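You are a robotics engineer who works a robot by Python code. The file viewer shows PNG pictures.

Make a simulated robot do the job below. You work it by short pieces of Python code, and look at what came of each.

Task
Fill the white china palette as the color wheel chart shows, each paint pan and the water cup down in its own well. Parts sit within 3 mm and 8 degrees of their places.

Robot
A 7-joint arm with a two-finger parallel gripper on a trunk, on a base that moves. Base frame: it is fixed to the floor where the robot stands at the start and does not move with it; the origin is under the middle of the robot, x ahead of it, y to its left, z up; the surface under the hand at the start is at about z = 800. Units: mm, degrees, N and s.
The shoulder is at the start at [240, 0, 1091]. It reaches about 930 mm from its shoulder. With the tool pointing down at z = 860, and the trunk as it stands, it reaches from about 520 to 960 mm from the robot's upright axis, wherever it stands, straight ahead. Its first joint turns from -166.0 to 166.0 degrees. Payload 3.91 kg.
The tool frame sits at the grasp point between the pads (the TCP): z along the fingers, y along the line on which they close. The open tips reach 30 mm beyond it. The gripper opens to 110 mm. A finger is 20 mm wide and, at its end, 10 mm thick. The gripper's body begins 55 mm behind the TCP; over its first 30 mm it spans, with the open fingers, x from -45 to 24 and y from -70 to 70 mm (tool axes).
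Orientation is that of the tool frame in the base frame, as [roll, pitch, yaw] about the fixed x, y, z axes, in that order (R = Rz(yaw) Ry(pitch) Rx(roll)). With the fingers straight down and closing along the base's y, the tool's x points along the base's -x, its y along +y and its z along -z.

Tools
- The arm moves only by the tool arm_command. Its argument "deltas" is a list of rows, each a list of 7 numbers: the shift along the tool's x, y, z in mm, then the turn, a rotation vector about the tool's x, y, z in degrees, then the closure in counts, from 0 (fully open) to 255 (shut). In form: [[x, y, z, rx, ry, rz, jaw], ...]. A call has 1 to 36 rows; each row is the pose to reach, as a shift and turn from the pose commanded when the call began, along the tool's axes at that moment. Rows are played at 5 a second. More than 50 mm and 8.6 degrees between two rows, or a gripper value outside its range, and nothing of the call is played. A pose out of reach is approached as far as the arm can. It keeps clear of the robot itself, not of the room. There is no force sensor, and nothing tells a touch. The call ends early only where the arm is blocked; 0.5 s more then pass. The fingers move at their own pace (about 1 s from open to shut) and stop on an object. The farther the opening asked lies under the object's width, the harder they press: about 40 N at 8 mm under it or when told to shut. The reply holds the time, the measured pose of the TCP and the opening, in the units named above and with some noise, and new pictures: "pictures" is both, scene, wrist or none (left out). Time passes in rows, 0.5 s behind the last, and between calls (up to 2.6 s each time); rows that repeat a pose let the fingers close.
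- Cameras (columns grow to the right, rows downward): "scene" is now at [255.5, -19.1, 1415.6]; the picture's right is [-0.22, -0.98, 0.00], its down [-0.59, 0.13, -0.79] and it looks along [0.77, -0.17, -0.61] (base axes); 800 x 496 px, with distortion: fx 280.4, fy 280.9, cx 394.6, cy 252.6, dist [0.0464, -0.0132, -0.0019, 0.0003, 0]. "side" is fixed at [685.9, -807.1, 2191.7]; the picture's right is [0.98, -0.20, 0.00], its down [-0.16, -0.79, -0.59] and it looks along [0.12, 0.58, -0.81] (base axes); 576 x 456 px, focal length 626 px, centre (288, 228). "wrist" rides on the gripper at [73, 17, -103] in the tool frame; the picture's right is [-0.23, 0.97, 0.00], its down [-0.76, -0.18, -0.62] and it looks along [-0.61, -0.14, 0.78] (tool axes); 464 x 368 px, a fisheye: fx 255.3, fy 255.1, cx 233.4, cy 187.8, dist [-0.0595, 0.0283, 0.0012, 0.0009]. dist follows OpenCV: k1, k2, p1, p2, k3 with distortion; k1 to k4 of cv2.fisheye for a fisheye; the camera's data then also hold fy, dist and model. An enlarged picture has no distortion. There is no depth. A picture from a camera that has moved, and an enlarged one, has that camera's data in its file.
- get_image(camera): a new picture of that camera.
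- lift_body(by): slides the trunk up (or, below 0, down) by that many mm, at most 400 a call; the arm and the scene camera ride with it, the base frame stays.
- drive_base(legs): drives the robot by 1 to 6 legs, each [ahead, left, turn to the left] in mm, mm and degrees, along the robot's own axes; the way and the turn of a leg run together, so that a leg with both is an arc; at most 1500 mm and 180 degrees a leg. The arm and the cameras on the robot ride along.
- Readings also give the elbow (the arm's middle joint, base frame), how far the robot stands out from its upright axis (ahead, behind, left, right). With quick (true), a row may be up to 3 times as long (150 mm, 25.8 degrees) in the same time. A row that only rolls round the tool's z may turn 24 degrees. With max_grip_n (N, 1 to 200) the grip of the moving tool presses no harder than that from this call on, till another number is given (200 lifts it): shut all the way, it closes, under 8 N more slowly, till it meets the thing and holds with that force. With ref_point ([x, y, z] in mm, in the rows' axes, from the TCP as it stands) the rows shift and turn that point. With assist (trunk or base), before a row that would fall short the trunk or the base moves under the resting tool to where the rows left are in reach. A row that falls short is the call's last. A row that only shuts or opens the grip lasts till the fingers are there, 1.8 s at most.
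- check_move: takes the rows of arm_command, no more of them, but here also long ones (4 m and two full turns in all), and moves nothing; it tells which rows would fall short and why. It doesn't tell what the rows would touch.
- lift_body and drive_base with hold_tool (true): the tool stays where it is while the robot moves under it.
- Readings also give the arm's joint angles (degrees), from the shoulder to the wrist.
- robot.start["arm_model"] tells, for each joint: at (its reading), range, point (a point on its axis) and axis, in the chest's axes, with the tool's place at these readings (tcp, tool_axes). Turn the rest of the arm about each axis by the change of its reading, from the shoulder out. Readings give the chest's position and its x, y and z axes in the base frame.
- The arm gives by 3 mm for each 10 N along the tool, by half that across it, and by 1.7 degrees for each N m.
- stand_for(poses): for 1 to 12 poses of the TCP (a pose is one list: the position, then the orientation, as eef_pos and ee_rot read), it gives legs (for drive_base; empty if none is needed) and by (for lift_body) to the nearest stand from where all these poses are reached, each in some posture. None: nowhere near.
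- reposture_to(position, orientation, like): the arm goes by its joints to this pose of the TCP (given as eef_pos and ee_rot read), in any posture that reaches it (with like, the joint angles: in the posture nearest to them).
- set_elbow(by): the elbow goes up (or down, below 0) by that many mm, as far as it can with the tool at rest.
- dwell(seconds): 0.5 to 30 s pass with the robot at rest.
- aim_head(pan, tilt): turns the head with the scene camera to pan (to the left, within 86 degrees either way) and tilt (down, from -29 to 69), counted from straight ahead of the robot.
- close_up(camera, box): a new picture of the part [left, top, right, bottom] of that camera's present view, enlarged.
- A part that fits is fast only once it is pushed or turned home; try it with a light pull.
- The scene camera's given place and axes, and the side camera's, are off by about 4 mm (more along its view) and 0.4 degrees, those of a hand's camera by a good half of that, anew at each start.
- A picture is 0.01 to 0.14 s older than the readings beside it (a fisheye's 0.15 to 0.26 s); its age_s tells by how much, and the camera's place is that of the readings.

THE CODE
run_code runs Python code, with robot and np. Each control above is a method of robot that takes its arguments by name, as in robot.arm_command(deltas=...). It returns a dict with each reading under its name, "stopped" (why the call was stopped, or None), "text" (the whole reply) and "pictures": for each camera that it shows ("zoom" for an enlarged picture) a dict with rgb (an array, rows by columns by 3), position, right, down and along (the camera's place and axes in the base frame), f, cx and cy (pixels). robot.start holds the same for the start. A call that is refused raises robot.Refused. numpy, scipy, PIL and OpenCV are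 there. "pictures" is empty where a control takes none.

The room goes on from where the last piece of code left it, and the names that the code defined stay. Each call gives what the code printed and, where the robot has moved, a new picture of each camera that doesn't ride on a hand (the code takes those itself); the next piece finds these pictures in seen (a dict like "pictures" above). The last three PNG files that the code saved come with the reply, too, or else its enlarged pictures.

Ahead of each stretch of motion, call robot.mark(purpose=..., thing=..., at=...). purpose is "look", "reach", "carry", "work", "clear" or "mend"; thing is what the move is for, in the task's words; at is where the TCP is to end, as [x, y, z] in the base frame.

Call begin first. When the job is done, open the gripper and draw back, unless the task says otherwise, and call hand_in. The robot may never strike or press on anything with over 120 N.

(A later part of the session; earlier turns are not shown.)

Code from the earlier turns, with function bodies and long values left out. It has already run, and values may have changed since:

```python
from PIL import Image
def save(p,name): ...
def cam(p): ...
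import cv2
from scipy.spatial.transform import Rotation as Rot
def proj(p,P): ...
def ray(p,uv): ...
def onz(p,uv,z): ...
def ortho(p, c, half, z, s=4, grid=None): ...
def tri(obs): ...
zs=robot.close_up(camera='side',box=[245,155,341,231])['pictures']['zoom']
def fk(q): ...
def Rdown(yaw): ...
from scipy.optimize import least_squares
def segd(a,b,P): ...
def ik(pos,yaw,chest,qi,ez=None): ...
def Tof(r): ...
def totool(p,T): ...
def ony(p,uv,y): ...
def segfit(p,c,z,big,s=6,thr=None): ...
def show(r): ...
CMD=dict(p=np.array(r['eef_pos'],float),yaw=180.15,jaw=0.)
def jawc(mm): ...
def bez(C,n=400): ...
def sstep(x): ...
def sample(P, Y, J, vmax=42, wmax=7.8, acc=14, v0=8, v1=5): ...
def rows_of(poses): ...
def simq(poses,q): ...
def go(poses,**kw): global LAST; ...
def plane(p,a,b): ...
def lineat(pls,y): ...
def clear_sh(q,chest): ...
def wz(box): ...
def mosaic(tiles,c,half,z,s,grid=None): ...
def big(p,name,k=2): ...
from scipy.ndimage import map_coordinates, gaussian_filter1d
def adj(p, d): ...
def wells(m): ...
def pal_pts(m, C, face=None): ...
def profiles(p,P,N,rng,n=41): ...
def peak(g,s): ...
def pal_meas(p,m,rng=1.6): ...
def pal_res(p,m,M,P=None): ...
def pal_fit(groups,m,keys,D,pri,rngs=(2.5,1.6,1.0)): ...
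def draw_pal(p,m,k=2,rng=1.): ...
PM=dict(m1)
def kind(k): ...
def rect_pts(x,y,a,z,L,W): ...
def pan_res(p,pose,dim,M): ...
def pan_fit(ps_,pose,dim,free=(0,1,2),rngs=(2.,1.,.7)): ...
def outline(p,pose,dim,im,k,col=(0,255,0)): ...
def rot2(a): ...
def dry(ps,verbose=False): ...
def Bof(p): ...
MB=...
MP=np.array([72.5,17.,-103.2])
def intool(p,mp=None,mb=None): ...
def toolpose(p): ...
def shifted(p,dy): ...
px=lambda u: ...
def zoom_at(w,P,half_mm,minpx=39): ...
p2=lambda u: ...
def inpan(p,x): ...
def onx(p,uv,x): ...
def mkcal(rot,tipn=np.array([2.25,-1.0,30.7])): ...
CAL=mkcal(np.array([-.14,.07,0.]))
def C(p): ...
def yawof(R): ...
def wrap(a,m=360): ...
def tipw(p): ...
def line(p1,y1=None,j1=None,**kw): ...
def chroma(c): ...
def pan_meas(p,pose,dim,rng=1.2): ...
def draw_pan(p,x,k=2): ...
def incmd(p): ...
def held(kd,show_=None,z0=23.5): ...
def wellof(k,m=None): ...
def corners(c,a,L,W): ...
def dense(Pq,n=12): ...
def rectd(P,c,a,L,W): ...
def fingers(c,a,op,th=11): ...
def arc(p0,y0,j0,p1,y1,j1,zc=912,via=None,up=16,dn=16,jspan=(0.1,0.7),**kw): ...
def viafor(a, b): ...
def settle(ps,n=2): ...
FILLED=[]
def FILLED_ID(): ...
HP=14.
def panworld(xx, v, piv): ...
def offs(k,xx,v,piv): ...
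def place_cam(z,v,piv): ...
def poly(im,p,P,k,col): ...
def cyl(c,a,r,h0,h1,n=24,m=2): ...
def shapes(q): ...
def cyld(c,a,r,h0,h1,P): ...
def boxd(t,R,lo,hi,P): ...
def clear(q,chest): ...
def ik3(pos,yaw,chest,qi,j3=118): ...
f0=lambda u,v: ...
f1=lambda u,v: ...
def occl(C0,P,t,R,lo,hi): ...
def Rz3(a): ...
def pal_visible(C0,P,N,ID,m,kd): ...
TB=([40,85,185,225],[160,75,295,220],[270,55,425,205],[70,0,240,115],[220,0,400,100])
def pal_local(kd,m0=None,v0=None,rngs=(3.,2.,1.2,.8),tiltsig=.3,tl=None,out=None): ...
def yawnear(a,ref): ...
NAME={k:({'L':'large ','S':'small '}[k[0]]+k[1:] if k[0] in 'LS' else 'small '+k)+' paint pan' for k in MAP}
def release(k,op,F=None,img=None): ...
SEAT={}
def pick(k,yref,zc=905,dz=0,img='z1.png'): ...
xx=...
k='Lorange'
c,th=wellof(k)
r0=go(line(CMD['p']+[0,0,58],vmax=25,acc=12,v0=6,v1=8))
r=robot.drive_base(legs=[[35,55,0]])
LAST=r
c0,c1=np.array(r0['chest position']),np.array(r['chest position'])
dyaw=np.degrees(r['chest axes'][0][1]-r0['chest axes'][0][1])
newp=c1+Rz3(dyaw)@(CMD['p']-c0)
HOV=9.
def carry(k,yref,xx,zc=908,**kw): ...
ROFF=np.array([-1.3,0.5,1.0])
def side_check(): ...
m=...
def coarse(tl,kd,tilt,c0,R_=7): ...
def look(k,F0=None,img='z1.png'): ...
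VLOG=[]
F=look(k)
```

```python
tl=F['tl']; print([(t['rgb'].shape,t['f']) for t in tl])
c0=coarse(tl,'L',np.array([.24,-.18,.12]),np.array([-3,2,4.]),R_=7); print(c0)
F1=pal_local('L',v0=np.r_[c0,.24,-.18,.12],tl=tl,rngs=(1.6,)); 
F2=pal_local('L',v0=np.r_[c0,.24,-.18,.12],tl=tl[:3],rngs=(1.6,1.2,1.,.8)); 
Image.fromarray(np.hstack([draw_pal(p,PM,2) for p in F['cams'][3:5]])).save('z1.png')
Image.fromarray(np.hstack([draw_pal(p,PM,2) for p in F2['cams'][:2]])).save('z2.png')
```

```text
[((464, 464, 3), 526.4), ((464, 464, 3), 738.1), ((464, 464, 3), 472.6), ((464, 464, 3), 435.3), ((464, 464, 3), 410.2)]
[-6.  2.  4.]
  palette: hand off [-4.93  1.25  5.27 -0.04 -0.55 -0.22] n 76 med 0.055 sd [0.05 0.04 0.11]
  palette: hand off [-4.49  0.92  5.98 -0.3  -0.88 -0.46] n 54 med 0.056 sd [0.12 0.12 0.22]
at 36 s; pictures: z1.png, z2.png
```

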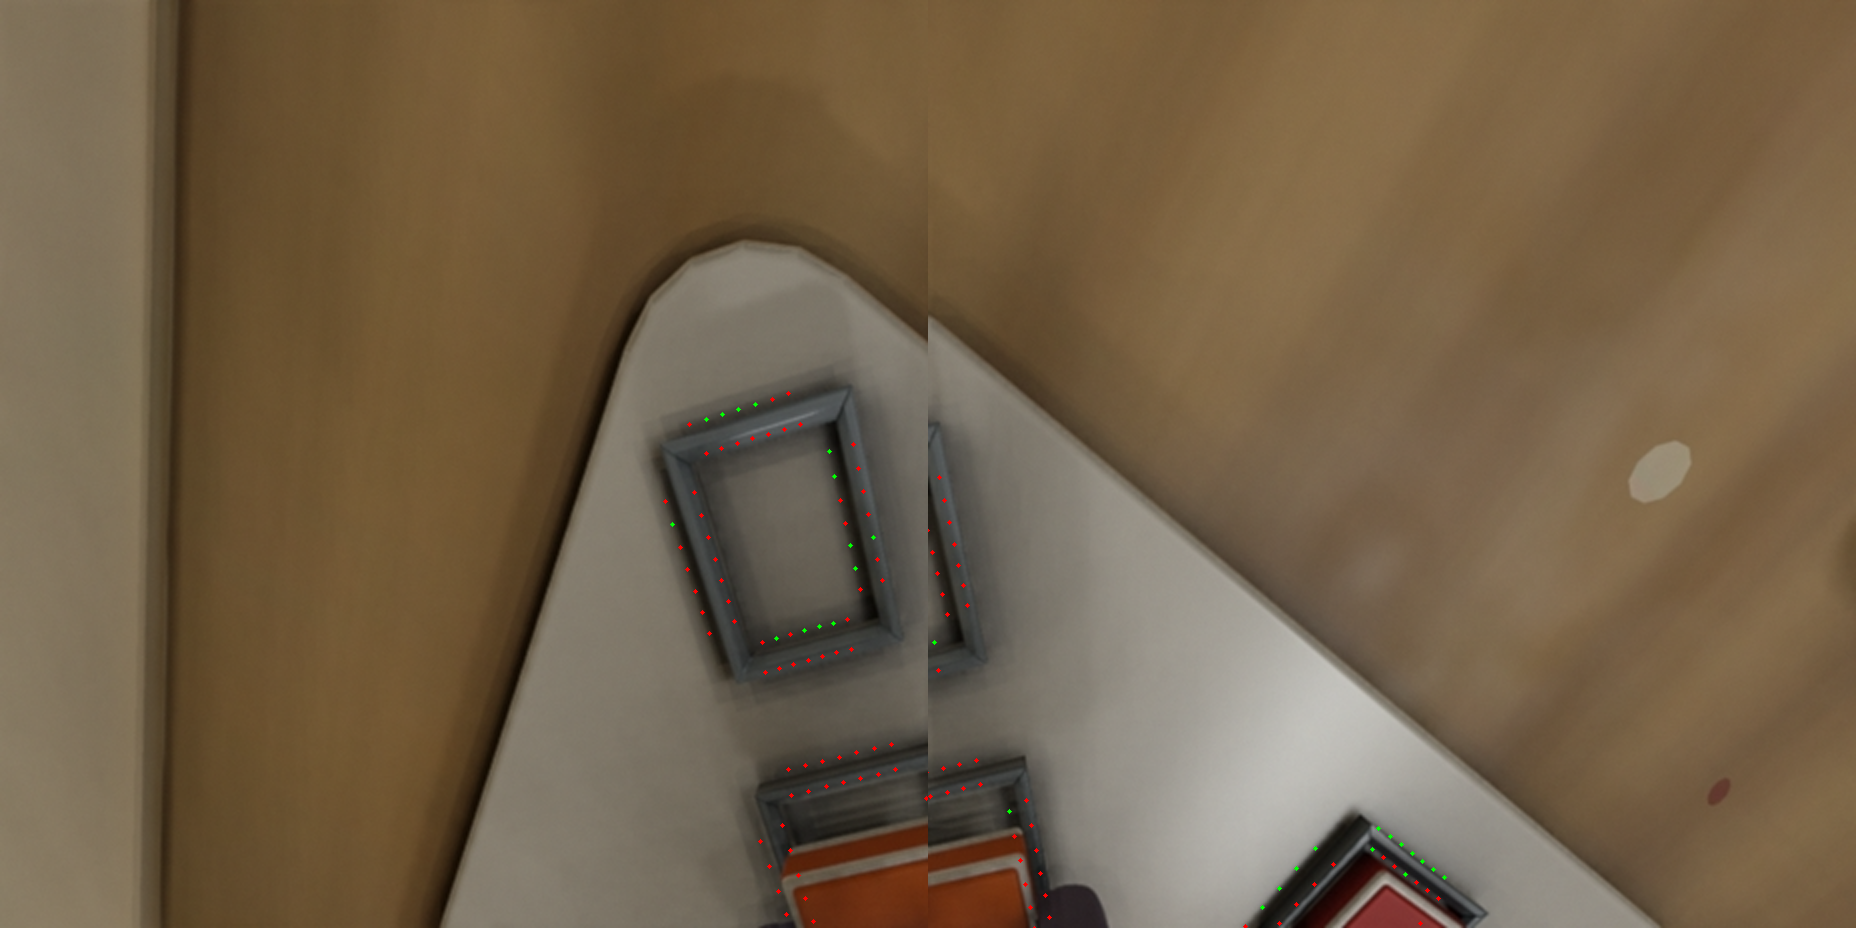

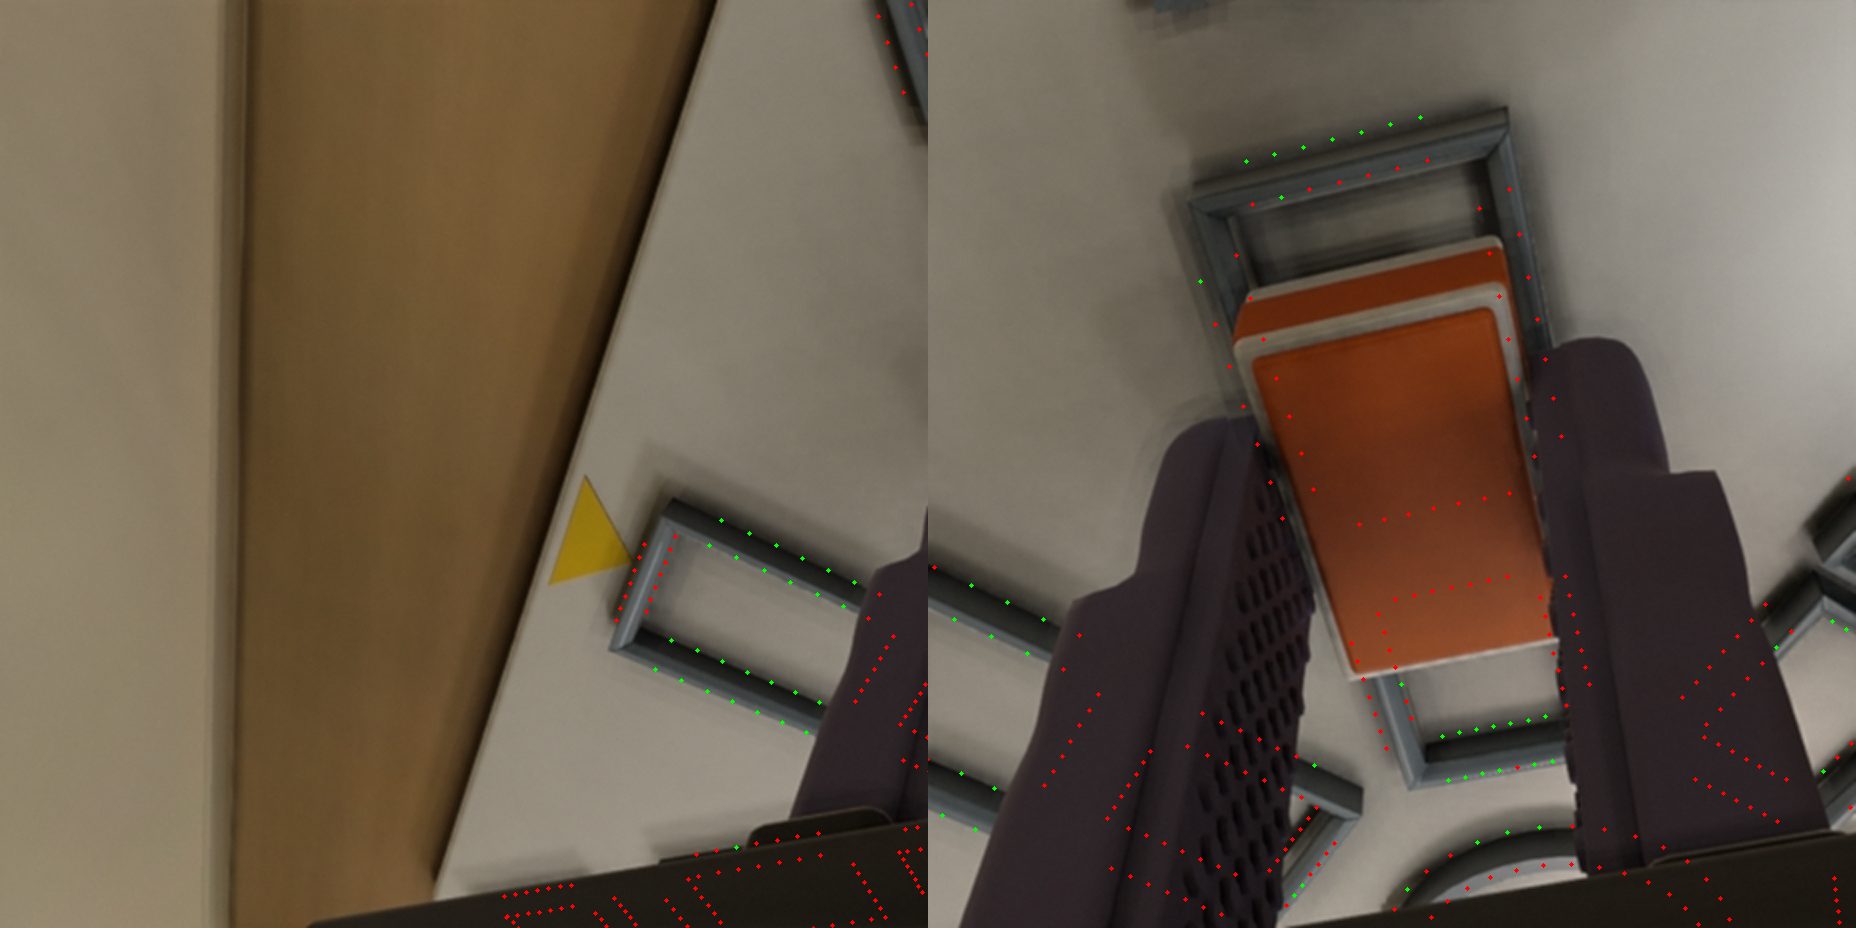

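```python
def pal_meas(p,m,rng=1.6):
    P,N,face,ID=pal_pts(m,p['position']); n=int(2*(rng+1.2)/.08)|1
    uv,n2,sc,s,prof,ins=profiles(p,P,N,rng+1.2,n)
    lg=np.log(prof+12); f=lg[...,0]+1.5*(lg[...,0]-lg[...,2])*0+ .0
    lin=prof[...,0]/(gaussian_filter1d(prof[...,0],12,axis=1,mode='nearest')+12)*0+prof[...,0]
    g=gaussian_filter1d(lin,2.2,axis=1,order=1,mode='nearest')-gaussian_filter1d(lin,9,axis=1,order=1,mode='nearest')
    ch=lg[...,0]-lg[...,2]; g=g+60*gaussian_filter1d(ch,3,axis=1,order=1,mode='nearest')
    g[:,np.abs(s)>rng]=-1e3
    i,d,st=peak(g,s); r=np.arange(len(P)); li=prof[r,np.clip(i+8,0,n-1)]; dk=prof[r,np.clip(i-7,0,n-1)]
    ok=ins&(np.abs(d)<rng-.15)&(st>.6)&(li[:,0]-dk[:,0]>5)&(li[:,2]>.68*li[:,0])&(li[:,2]<1.08*li[:,0])&(li[:,1]>.84*li[:,0])&(li[:,1]<1.12*li[:,0])&(dk[:,1]>=.86*dk[:,0])&(dk[:,1]>.8*dk[:,2])&(dk[:,0]>.6*dk[:,1])
    return dict(uv=uv+n2*(d*sc)[:,None],n2=n2,sc=sc,ok=ok,face=face,ID=ID)
for v0 in ([-6,2,4],[-4.2,1.95,3.3],[-3,1,4.5]):
    F2=pal_local('L',v0=np.r_[v0,.24,-.18,.12],tl=tl,rngs=(2.5,2,1.6,1.2,1.,.8)); 
Image.fromarray(np.hstack([draw_pal(p,PM,2) for p in F2['cams'][:2]])).save('z1.png')
Image.fromarray(np.hstack([draw_pal(p,PM,2) for p in F2['cams'][2:4]])).save('z2.png')
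```

```text
palette: hand off [-3.82 -0.03  6.94 -0.16  0.21  0.33] n 109 med 0.059 sd [0.05 0.04 0.12]
  palette: hand off [-3.87 -0.    6.82 -0.09  0.28  0.37] n 108 med 0.057 sd [0.05 0.04 0.12]
  palette: hand off [-1.33 -0.24  9.44 -1.35  0.67  0.08] n 96 med 0.103 sd [0.07 0.06 0.13]
at 36 s; pictures: z1.png, z2.png
```

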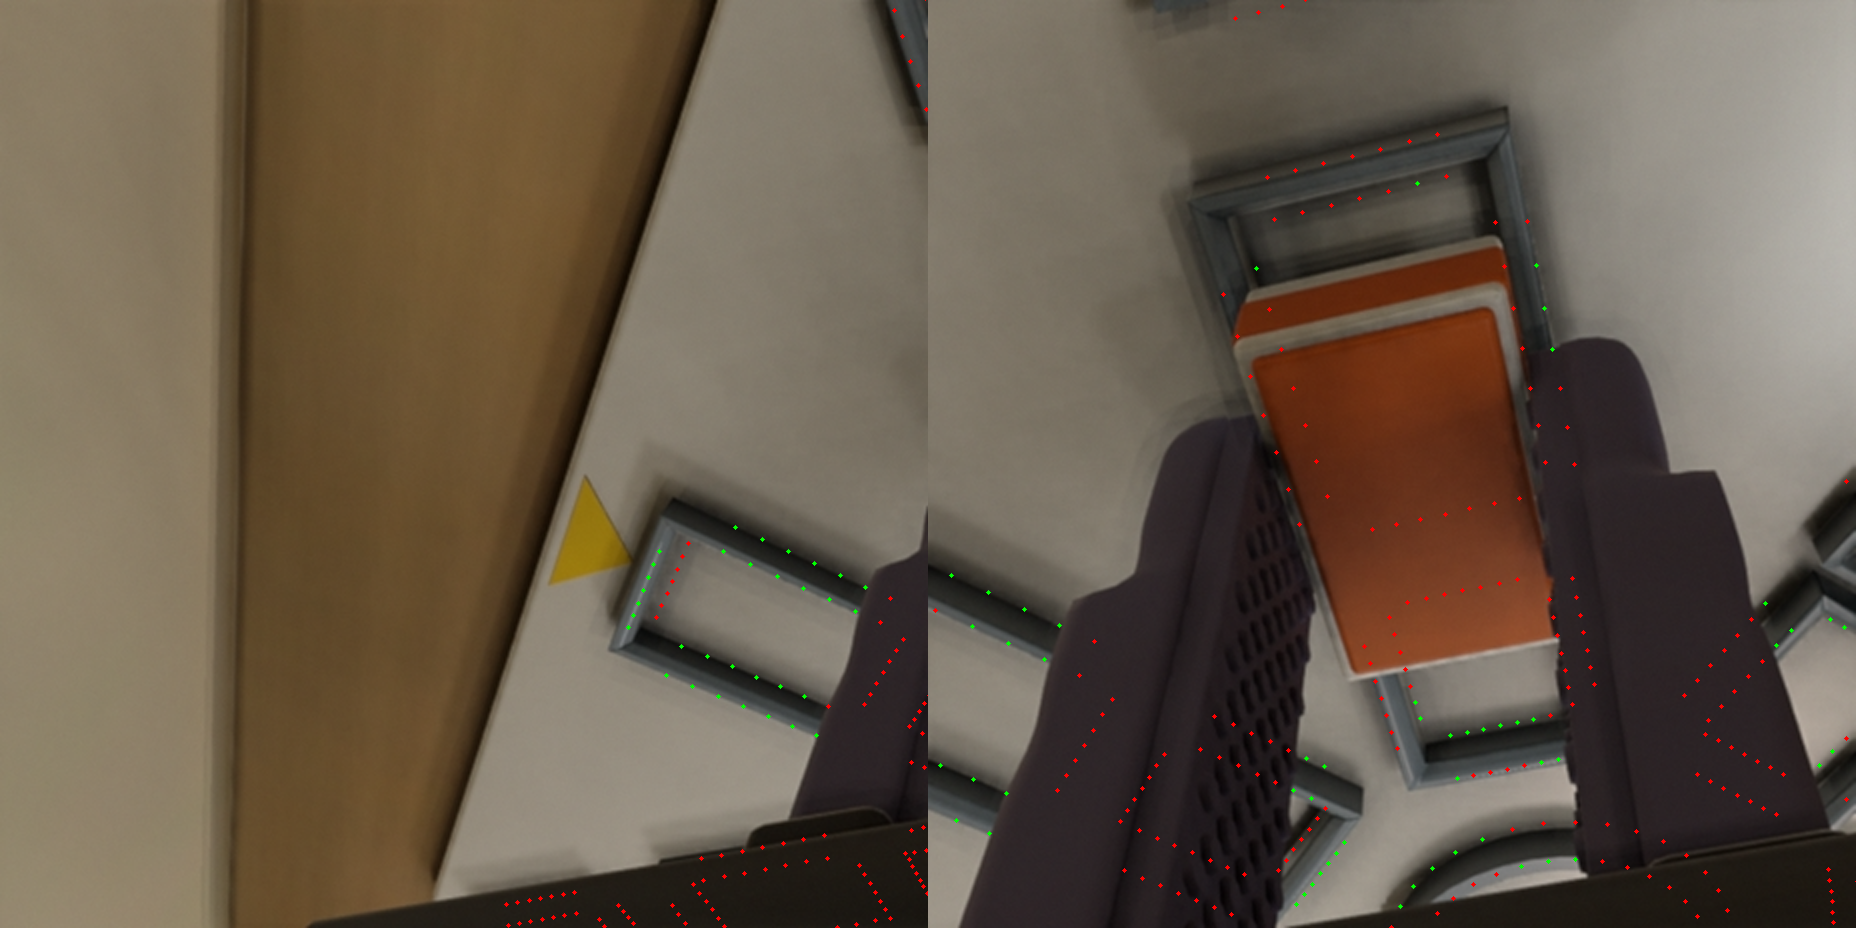

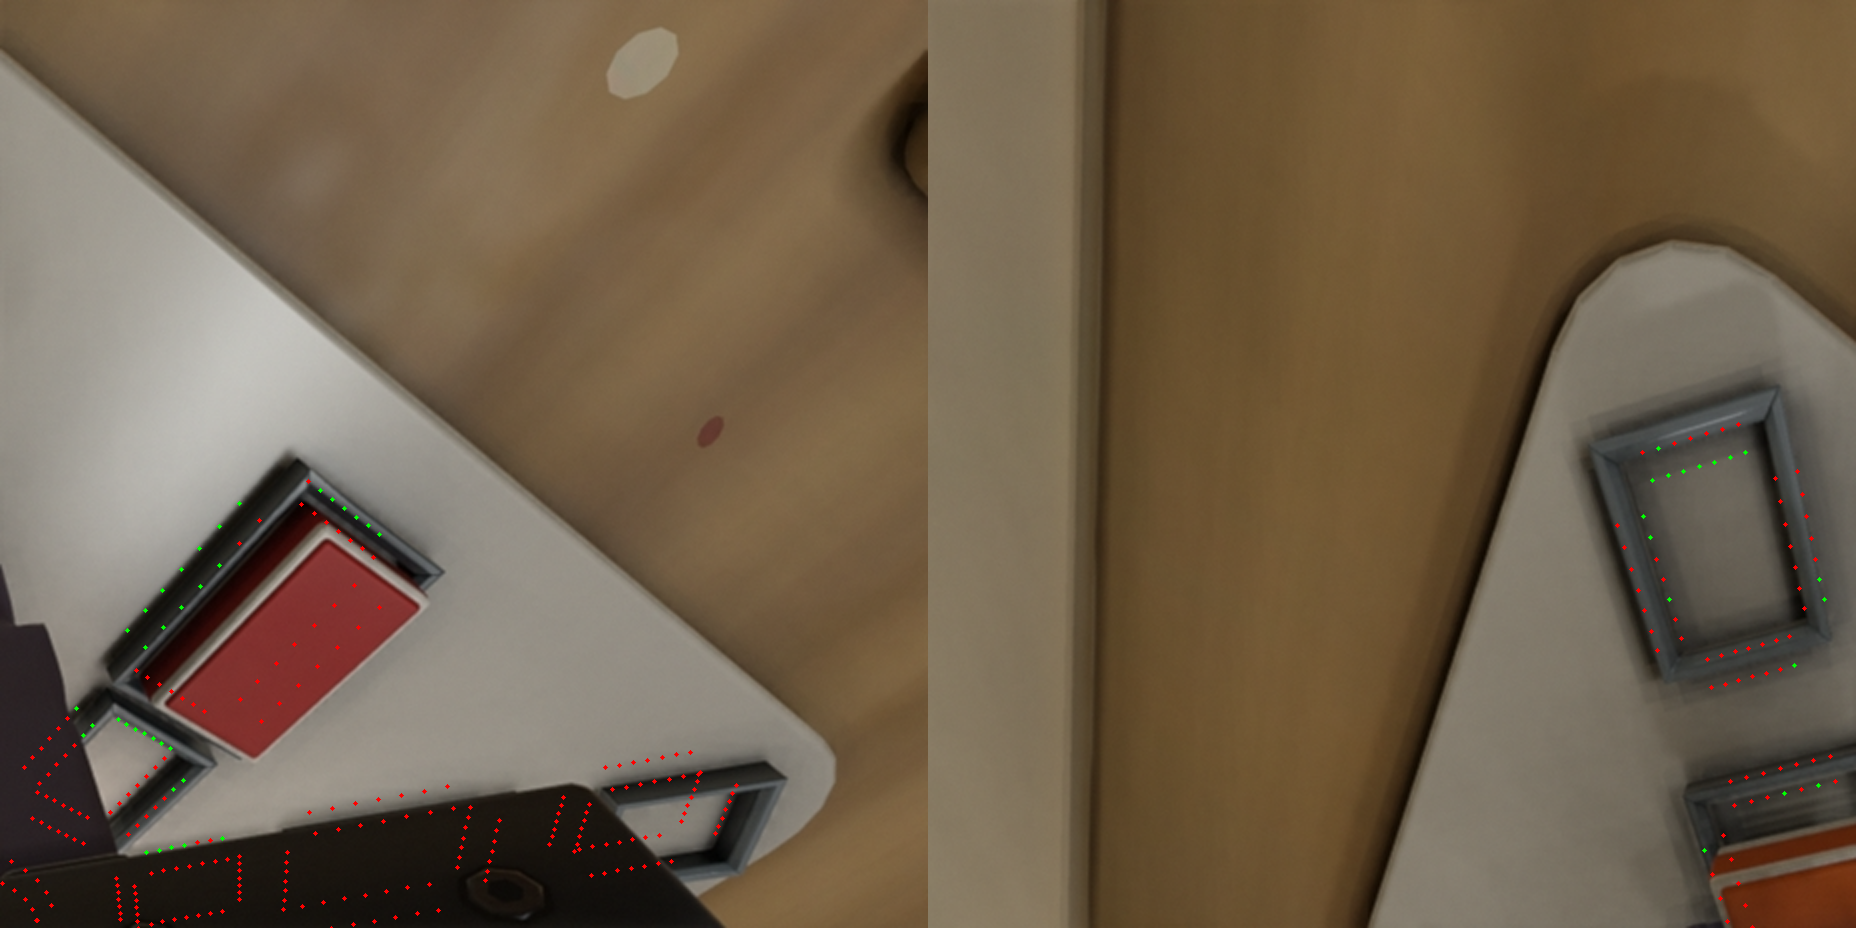

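```python
pick_=[(1,579,123),(1,261,203),(1,484,788),(0,609,649),(0,668,517),(2,444,571),(2,786,777),(3,662,443),(3,851,387),(3,901,637),(3,737,680),(2,216,763),(1,435,815)]
ALLC=np.vstack([np.c_[corners(c,th,L,W),np.full(4,PM['zf']+5.2)] for nm,i,c,th,L,W in wells(PM)])
G=[incmd(t) for t in tl]; piv=CMD['p']+[0,0,-40]
def camv(p,v):
    R=Rot.from_rotvec(np.radians(v[3:])).as_matrix(); q=dict(p); q['position']=piv+v[:3]+R@(p['position']-piv)
    for k_ in('right','down','along'): q[k_]=R@p[k_]
    return q
obs=[]
for i,u,v_ in pick_:
    X=onz(camv(G[i],np.array([-4,2,4,0,0,0.])),p2([u,v_]),PM['zf']+5.2); j=np.linalg.norm(ALLC-X,axis=1).argmin(); obs.append((i,p2([u,v_]),ALLC[j])); print(i,(X-ALLC[j]).round(1))
s=least_squares(lambda v:np.concatenate([(onz(camv(G[i],v),uv,X[2])-X)[:2] for i,uv,X in obs]),np.zeros(6)); print(s.x.round(2),s.fun.round(1))
F2=pal_local('L',v0=s.x,tl=tl,rngs=(1.,.8)); 
Image.fromarray(np.hstack([draw_pal(camv(p,s.x),PM,2) for p in G[:2]])).save('z1.png')
```

```text
1 [-0.7  0.6  0. ]
1 [-1.4  0.2  0. ]
1 [-0.9 -0.8  0. ]
0 [-1.2 -0.9  0. ]
0 [-2.2 -0.1  0. ]
2 [-0.8  0.6  0. ]
2 [-1.6  0.7  0. ]
3 [-1.5 -0.1  0. ]
3 [-1.1  0.7  0. ]
3 [ 0.1 -0.1  0. ]
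3 [-0.6 -0.8  0. ]
2 [-0.4  0.6  0. ]
1 [-0.5  0.2  0. ]
[-3.02  1.49  5.31 -0.27 -0.62 -0.02] [ 0.1  0.4 -0.5  0.3 -0.2 -0.8  0.1  0.1 -1.   0.6 -0.3  0.1 -0.1  0.3
 -0.1 -0.4  0.   0.1  0.9 -0.4  0.5 -0.8  0.3  0.3  0.2  0.3]
  palette: hand off [-3.13  1.59  4.57  0.2  -0.13  0.06] n 106 med 0.051 sd [0.04 0.06 0.17]
at 36 s; pictures: z1.png
```

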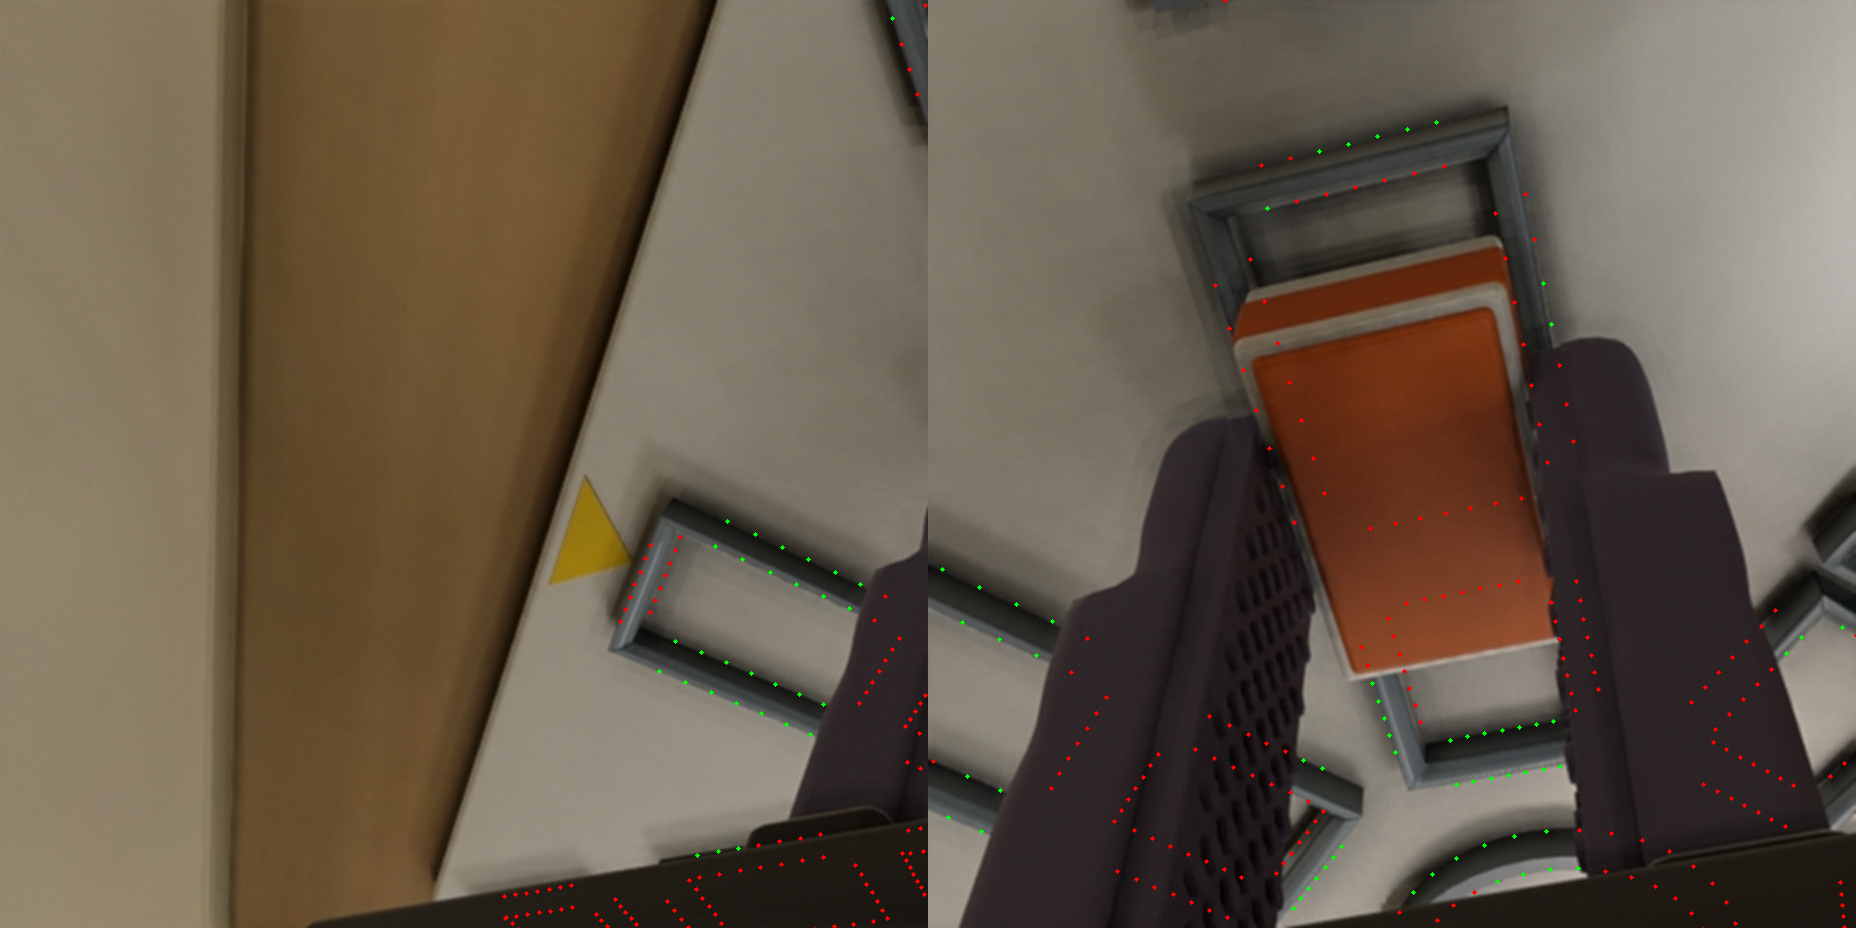

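```python
from scipy.optimize import minimize
def camv(p,v,piv):
    R=Rot.from_rotvec(np.radians(v[3:])).as_matrix(); q=dict(p); q['position']=piv+v[:3]+R@(p['position']-piv)
    for k_ in('right','down','along'): q[k_]=R@p[k_]
    return q
def pal_local(kd,v0,tl=None,R_=3.,psig=2.0,verbose=True):
    tl=tl or [wz(b) for b in TB]; G=[incmd(t) for t in tl]; piv=CMD['p']+[0,0,-40]; v=np.array(v0,float)
    for p in G: p['_f']=p['rgb'].astype(np.float32)
    def build(v,RG):
        Es=[];Js=[];Ws=[]; cs=[camv(p,v,piv) for p in G]
        P,N,face,ID=pal_pts(PM,cs[0]['position']); vis=pal_visible(cs[0]['position'],P,N,ID,PM,kd); P,N=P[vis],N[vis]
        used=np.zeros(len(P),bool)
        for i in np.argsort([-p['f'] for p in G]):
            p=cs[i]; n=int(2*RG/.06)|1; uv,n2,sc,s,prof,ins=profiles(p,P,N,RG,n)
            k=ins&~used&(sc>1.0); used|=k
            if not k.any(): continue
            prof=prof[k]; g=gaussian_filter1d(prof,2.5,axis=1,order=1,mode='nearest')-gaussian_filter1d(prof,10,axis=1,order=1,mode='nearest')
            lv=gaussian_filter1d(prof[...,0],10,axis=1,mode='nearest')+25
            a=g[...,0]/lv; b=(g[...,0]-g[...,2])/lv
            E=np.maximum(a,0)+.35*np.maximum(-a,0)+1.5*np.maximum(b,0); E=E/(E+.012)
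            J=np.stack([((proj(camv(G[i],v+.1*e,piv),P[k])-uv[k])*n2[k]).sum(1)/sc[k]/.1 for e in np.eye(6)],1)
            Es.append(E);Js.append(J);Ws.append(1/np.sqrt(1+(np.linalg.norm(P[k,:2]-piv[:2],axis=1)/70)**2))
        return np.vstack(Es),np.vstack(Js),np.concatenate(Ws),s
    def score(D,E,J,W,s):
        x=np.clip((D@J.T-s[0])/(s[1]-s[0]),0,len(s)-1.001); i=x.astype(int); fr=x-i; r=np.arange(len(E))[None]
        return ((E[r,i]*(1-fr)+E[r,i+1]*fr)*W).sum(1)
    E,J,W,s=build(v,R_+1.5); E=gaussian_filter1d(E,3,axis=1)
    g=np.arange(-R_,R_+.01,.25); D=np.stack(np.meshgrid(g,g,g,indexing='ij'),-1).reshape(-1,3); D=np.c_[D,0*D]
    S=np.concatenate([score(d,E,J,W,s) for d in np.array_split(D,16)])/W.sum(); S2=S-.01*(np.linalg.norm(D,axis=1)/psig)**2
    b=S2.argmax(); far=np.linalg.norm(D-D[b],axis=1)>1.3; ratio=(S2[far].max()-np.median(S))/(S2[b]-np.median(S)); v=v+D[b]
    E,J,W,s=build(v,1.6); E=gaussian_filter1d(E,1.2,axis=1); t0=np.array(v0[3:])-v[3:]
    f=lambda d:-score(d[None],E,J,W,s)[0]/W.sum()+.004*(((d[3:]-t0)/.1)**2).sum()
    o=minimize(f,np.zeros(6),method='Nelder-Mead',options=dict(initial_simplex=np.vstack([np.zeros(6),np.diag([.15,.15,.2,.05,.05,.05])]),xatol=.005,fatol=1e-5,maxfev=1500)); v=v+o.x
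    if verbose: print('  palette: hand off',v.round(2),'n',len(E),'score',round(-o.fun,2),'base',round(np.median(S),2),'2nd',round(ratio,2))
    return dict(v=v,piv=piv,n=len(E),score=-o.fun,ratio=ratio,tl=tl,cams=[camv(p,v,piv) for p in G])
for v0 in ([-2.4,1.3,4.5],[-4.5,2,3.],[-2,0,6.]):
    F2=pal_local('L',np.r_[v0,.24,-.18,.12],tl=tl)
def draw_dots(p,k=2):
    im=cv2.resize((255*(p['rgb']/255.)**.7).astype(np.uint8),None,fx=k,fy=k,interpolation=cv2.INTER_CUBIC); P,N,_,ID=pal_pts(PM,p['position']); vis=pal_visible(p['position'],P,N,ID,PM,'L')
    for u in proj(p,P[vis]):
        if np.all(np.abs(u)<3000): cv2.circle(im,tuple(int(round(x)) for x in (u+.5)*k-.5),2,(0,255,0),-1)
    return im
Image.fromarray(np.hstack([draw_dots(F2['cams'][i]) for i in (1,3)])).save('z1.png')
```

```text
palette: hand off [-3.15  1.62  4.58  0.18 -0.15  0.11] n 156 score 0.37 base 0.19 2nd 0.8
  palette: hand off [-3.17  1.6   4.58  0.18 -0.17  0.11] n 156 score 0.37 base 0.19 2nd 0.75
  palette: hand off [-3.16  1.63  4.58  0.18 -0.16  0.11] n 156 score 0.37 base 0.19 2nd 0.92
at 36 s; pictures: z1.png
```

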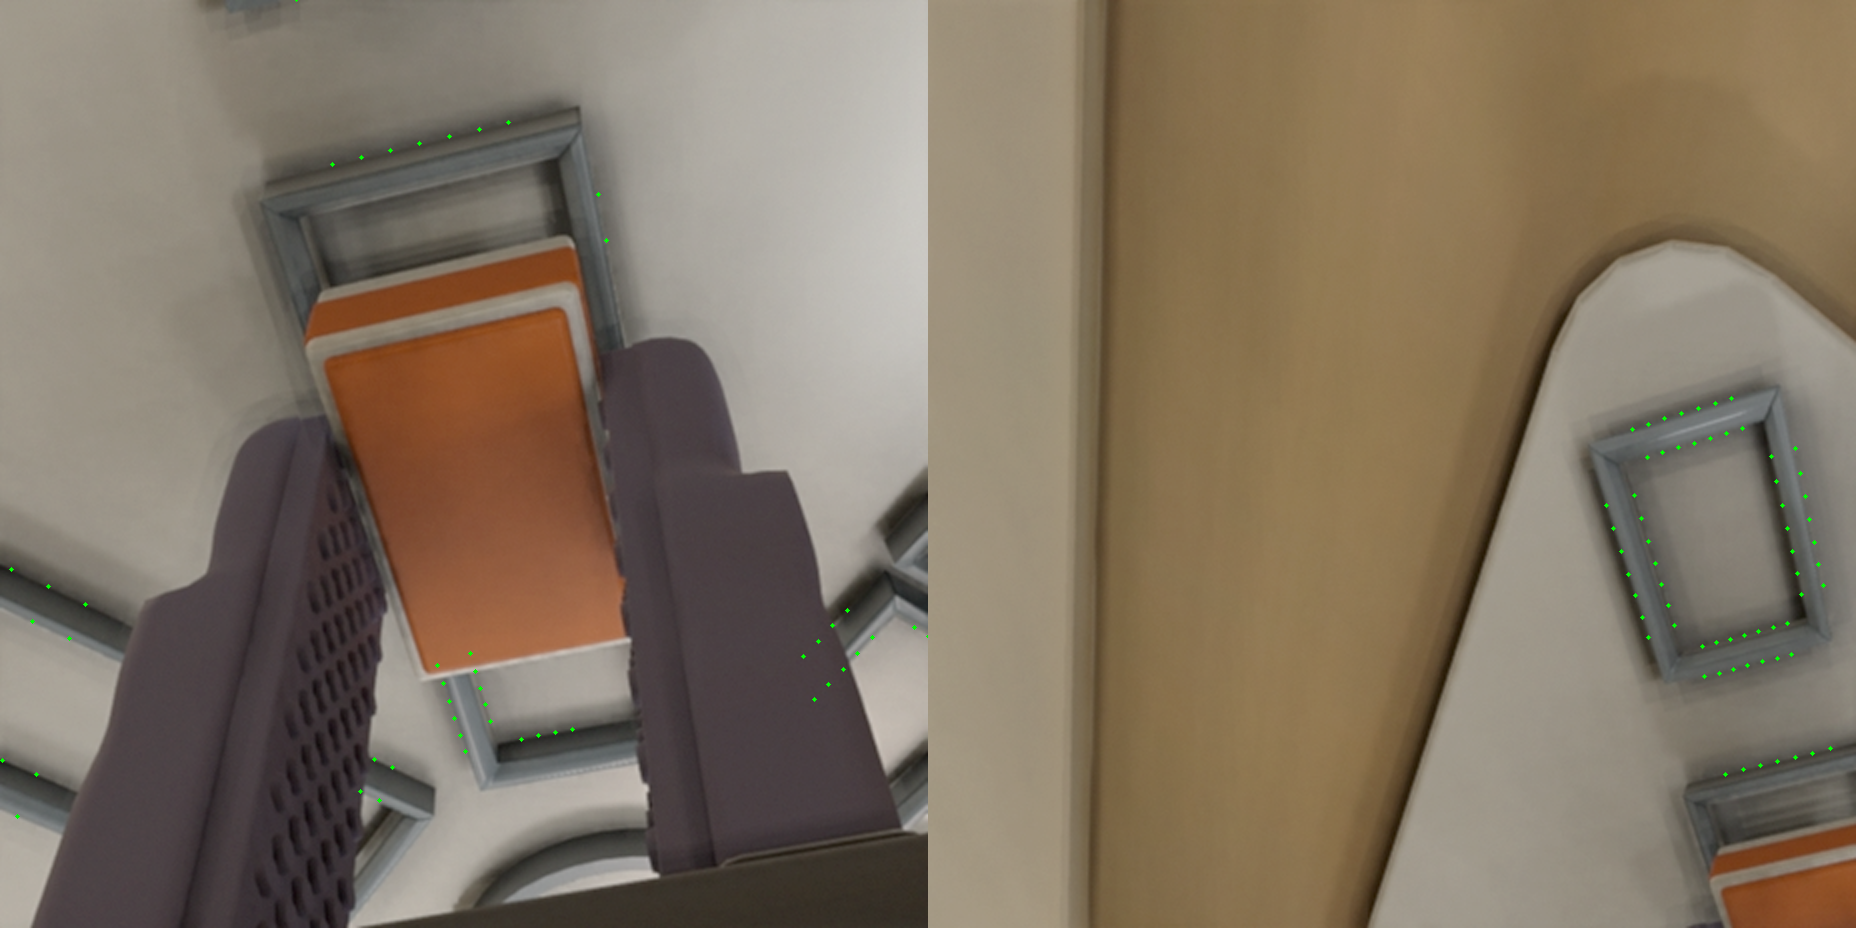

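```python
TILT=np.array([.2,-.15,0.])
def rows_of(poses):
    R0=Rot.from_rotvec(np.radians(TILT)).as_matrix()@Rdown(CMD['yaw']); out=[]
    for p,y,j in poses:
        out.append([*map(float,R0.T@(p-CMD['p'])),0.,0.,float(-(y-CMD['yaw'])),float(round(j))])
    return out
CMD['p']=CMD['p']+[-1.3,0,4.0]; PM['x']+=1.7; PM['y']-=1.8; PM['zf']-=.6; ROFF=np.array([-.3,-.8,.5])
_pv=pal_visible
def pal_visible(C0,P,N,ID,m,kd):
    keep=CMD['p']; CMD['p']=C0-Rdown(CMD['yaw'])@(MP+MB@CAL[:3])
    try: return _pv(C0,P,N,ID,m,kd)
    finally: CMD['p']=keep
def reading_off():
    w=robot.get_image(camera='wrist')['pictures']['wrist']; t,R=toolpose(w); t2,R2=Tof(LAST); Rc=Rdown(CMD['yaw'])
    tilt=(Rot.from_matrix(R@Rc.T).as_rotvec(degrees=True)+Rot.from_matrix(R2@Rc.T).as_rotvec(degrees=True))/2
    return (t+t2)/2-CMD['p'],tilt
def look(k,img='z1.png',tag=''):
    kd=kind(k) if k!='cup' else 'cup'
    xx,n,e=held(kd,img) if k!='cup' else heldcup(img)
    er,tilt=reading_off(); F=pal_local(kd,np.r_[er+ROFF,tilt]); d,da=offs(k,xx,F['v'],F['piv'])
    print('  held',xx[:4].round(2),n,round(e,2),'| to go',d.round(2),round(da,2),'| readings',er.round(1),tilt.round(2)); F.update(xx=xx,d=d,da=da,np=n,er=er); VLOG.append((k,tag,CMD['p'].copy(),CMD['yaw'],F['v'].copy(),er,tilt,LAST['time'])); return F
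def insert(k,F,over=1.0):
    ps=settle(line(CMD['p']+F['d']-[0,0,over],CMD['yaw']+F['da'],vmax=4,acc=3,v0=2.5,v1=2))
    go(ps); return look(k,tag='in')
def release(k,op,img=None):
    robot.mark(purpose='clear',thing=NAME[k],at=[float(a) for a in CMD['p']])
    go([(CMD['p'].copy(),CMD['yaw'],jawc(op))])
    G=look(k,img,tag='free'); SEAT[k]=(-G['d'],-G['da'])
    if k not in FILLED: FILLED.append(k)
    return G
VLOG=[]
F=look(k,tag='hover')
if F['score']>.3 and np.linalg.norm(F['v'][:3])<1: F=insert(k,F)
```

```text
palette: hand off [-0.12 -0.19 -0.02  0.19 -0.15  0.09] n 199 score 0.38 base 0.19 2nd 0.84
  held [-0.33  0.08 -0.11 23.12] 33 0.05 | to go [  3.11  -1.64 -13.58] -0.03 | readings [ 0.2  0.8 -0.5] [ 0.24 -0.18  0.12]
n 7 stop None t 37.6 err [0.6 0.4 1.8] rot [-179.9, 0.2, -44.6] cmdyaw 315.2 open 25.2 q [-29. 100. 120.  80.  73.  63.   0.] elb [744.5, 437.4, 1205.6] ch [316.4, 289.8, 1159.9] clr 69.0
  palette: hand off [ 0.66 -0.5   1.47  0.23  0.06  0.13] n 163 score 0.39 base 0.2 2nd 0.87
  held [-0.34  0.09 -0.1  23.14] 34 0.05 | to go [-0.77  0.31 -0.47] -0.02 | readings [1.1 0.1 0.9] [0.23 0.05 0.13]
at 38 s; pictures: scene, side, z1.png
```

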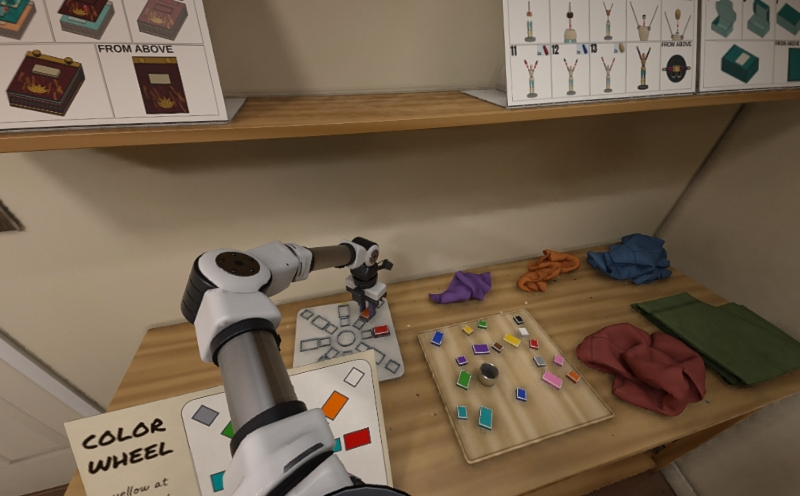

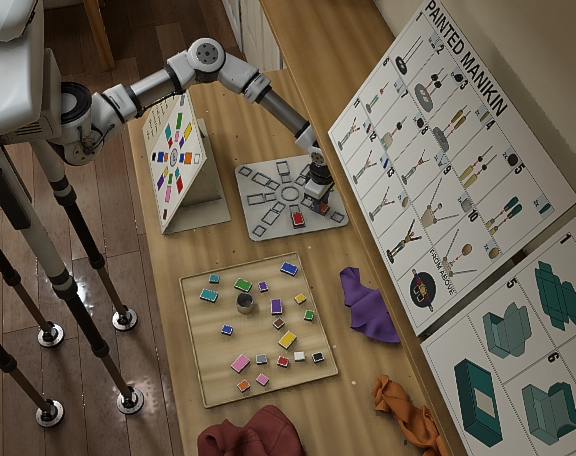

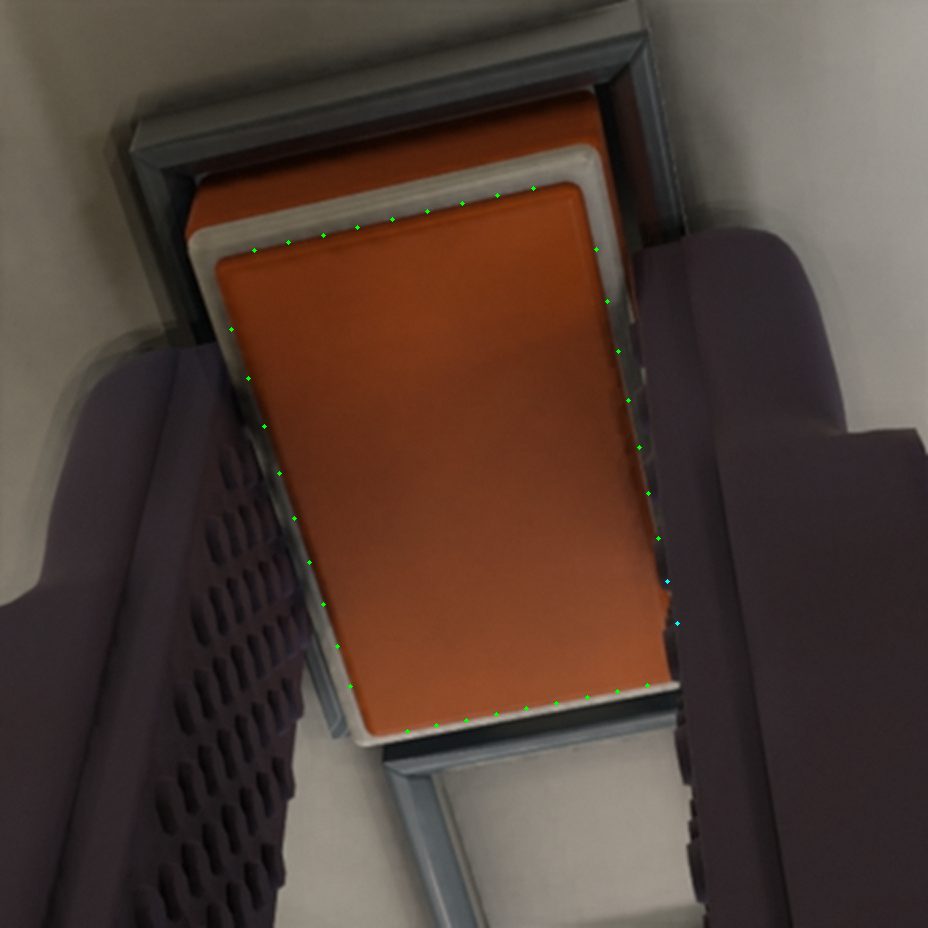

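```python
ZG=843.9
G=release('Lorange',36,'z2.png')
assert abs(G['d'][2])<1.0
xx=pick('Lblue',322,img='z3.png'); print(reading_off())
if xx is not None and 22<xx[3]<25.3: F=carry('Lblue',315,xx)
```

```text
n 1 stop None t 38.4 err [ 1.4  1.5 -1.9] rot [-179.9, 0.2, -44.6] cmdyaw 315.2 open 35.9 q [-29. 100. 120.  80.  73.  63.  -0.] elb [743.3, 436.7, 1206.1] ch [316.9, 289.6, 1159.7] clr 69.0
  palette: hand off [ 0.39 -0.41 -1.41  0.22  0.06  0.08] n 180 score 0.42 base 0.22 2nd 0.94
  held [-0.39 -0.12 -0.1  20.6 ] 36 0.04 | to go [-0.62  0.04 -0.13] 0.03 | readings [ 1.2  0.2 -2.7] [0.24 0.05 0.08]
dry: n 13 chart 76.0 shelf 91 qend [-14. 105. 122.  98.  77.  58. -38.] every row is in reach
n 13 stop None t 42.1 err [ 0.7  3.  -3.7] rot [-179.7, 0.1, -37.9] cmdyaw 322.1 open 25.3 q [-14. 103. 120.  98.  80.  59. -39.] elb [767.9, 350.9, 1225.0] ch [316.3, 288.2, 1161.2] clr 93.0
  held Lblue [-0.76  0.08  0.15 20.68] n 33 0.06
(array([ 2.10413973,  1.88054954, -3.85699554]), array([ 0.2628529 , -0.20369017, -0.04123055]))
at 42 s; pictures: scene, side, z2.png, z3.png
```

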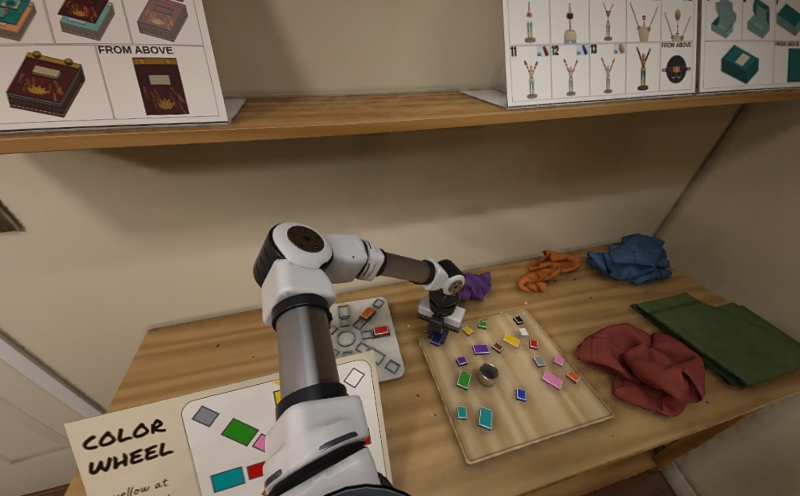

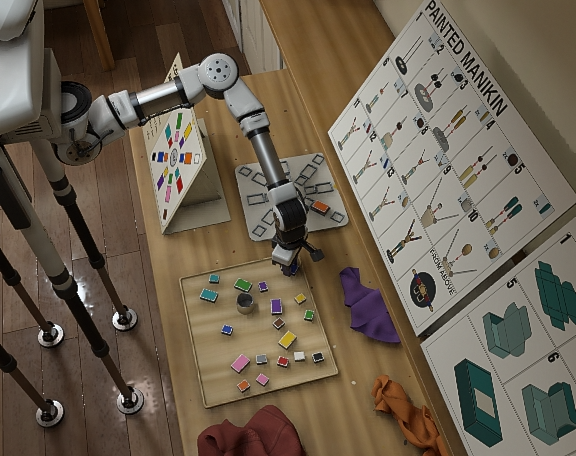

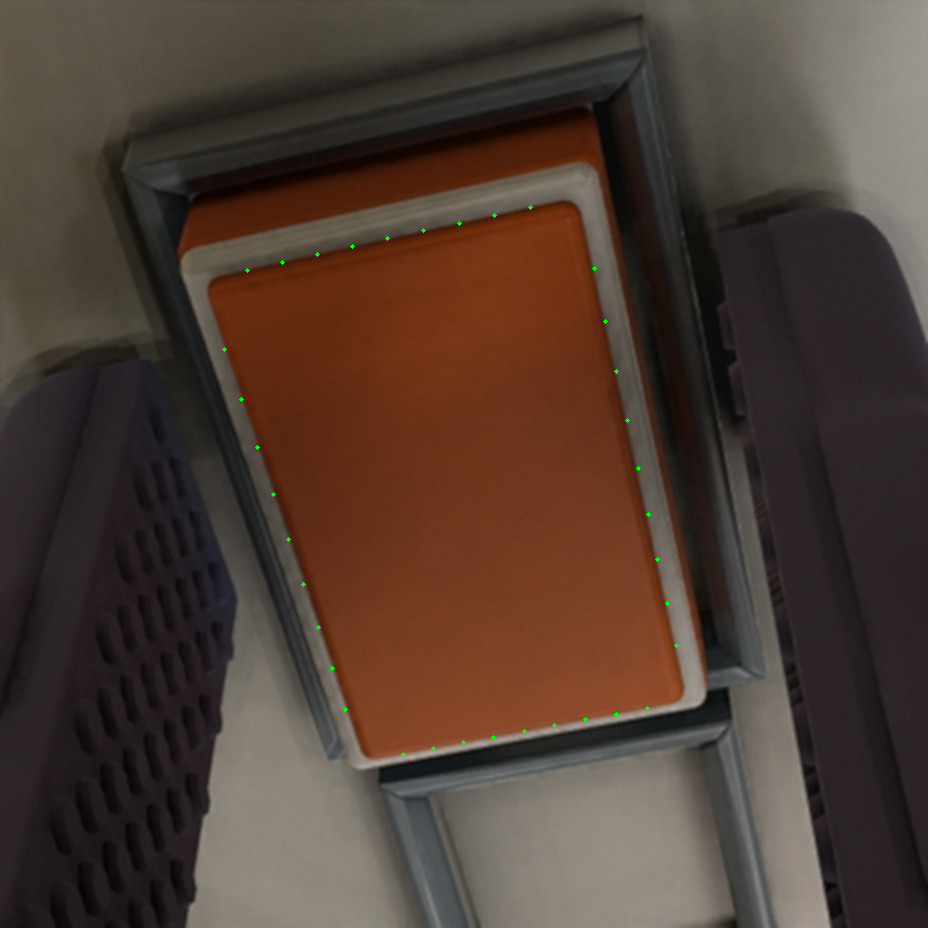

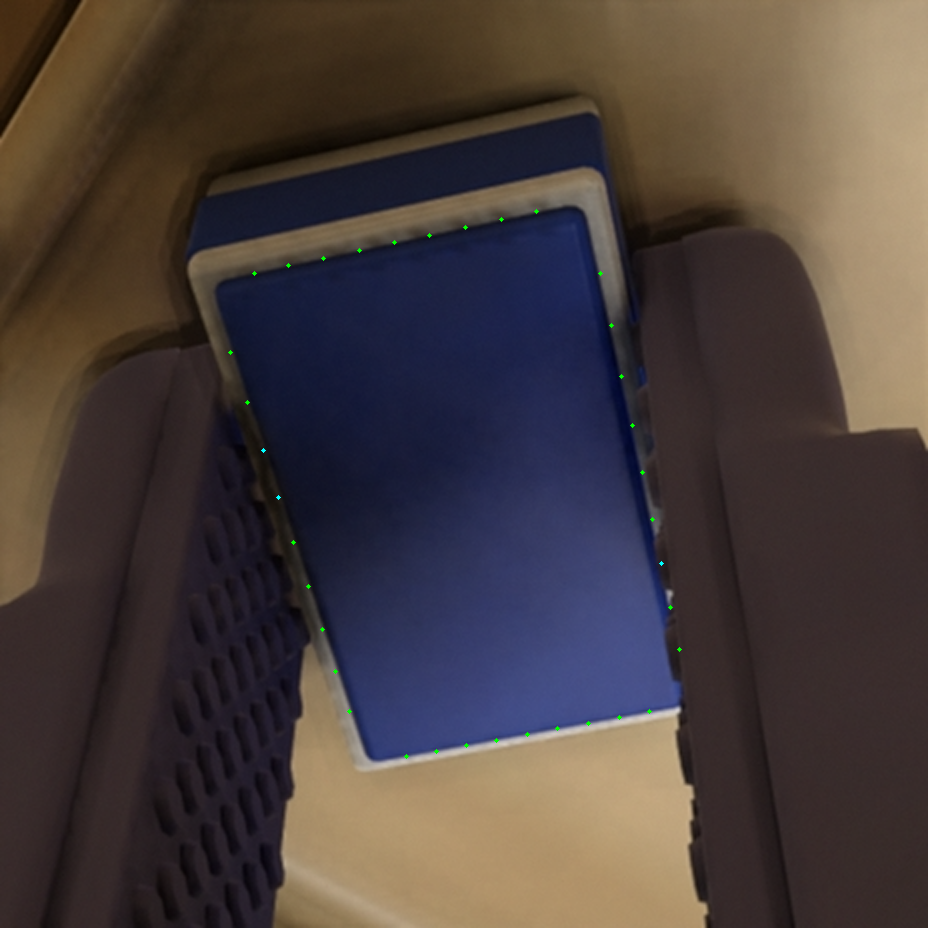

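```python
CMD['p']=CMD['p']+[1.3,1.4,-3.2]
F=carry('Lblue',315,xx,dn=28)
```

```text
dry: n 15 chart 66.0 shelf 96 qend [-58. 109. 121. 113.  82.  55.  -2.] every row is in reach
n 15 stop None t 45.2 err [2.1 0.1 0.9] rot [-179.7, -0.1, -44.1] cmdyaw 315.6 open 25.3 q [-61. 104. 116. 112.  87.  61.  -4.] elb [616.3, 583.3, 1230.1] ch [318.2, 289.6, 1159.5] clr 45.0
  palette: hand off [ 1.36 -1.33  1.65  0.08 -0.27  0.24] n 443 score 0.44 base 0.21 2nd 0.72
  held [-0.77  0.15  0.18 20.71] 32 0.04 | to go [ -1.28   1.37 -10.62] -0.21 | readings [ 2.6 -0.2  0.5] [ 0.11 -0.28  0.25]
at 45 s; pictures: scene, side, z1.png
```

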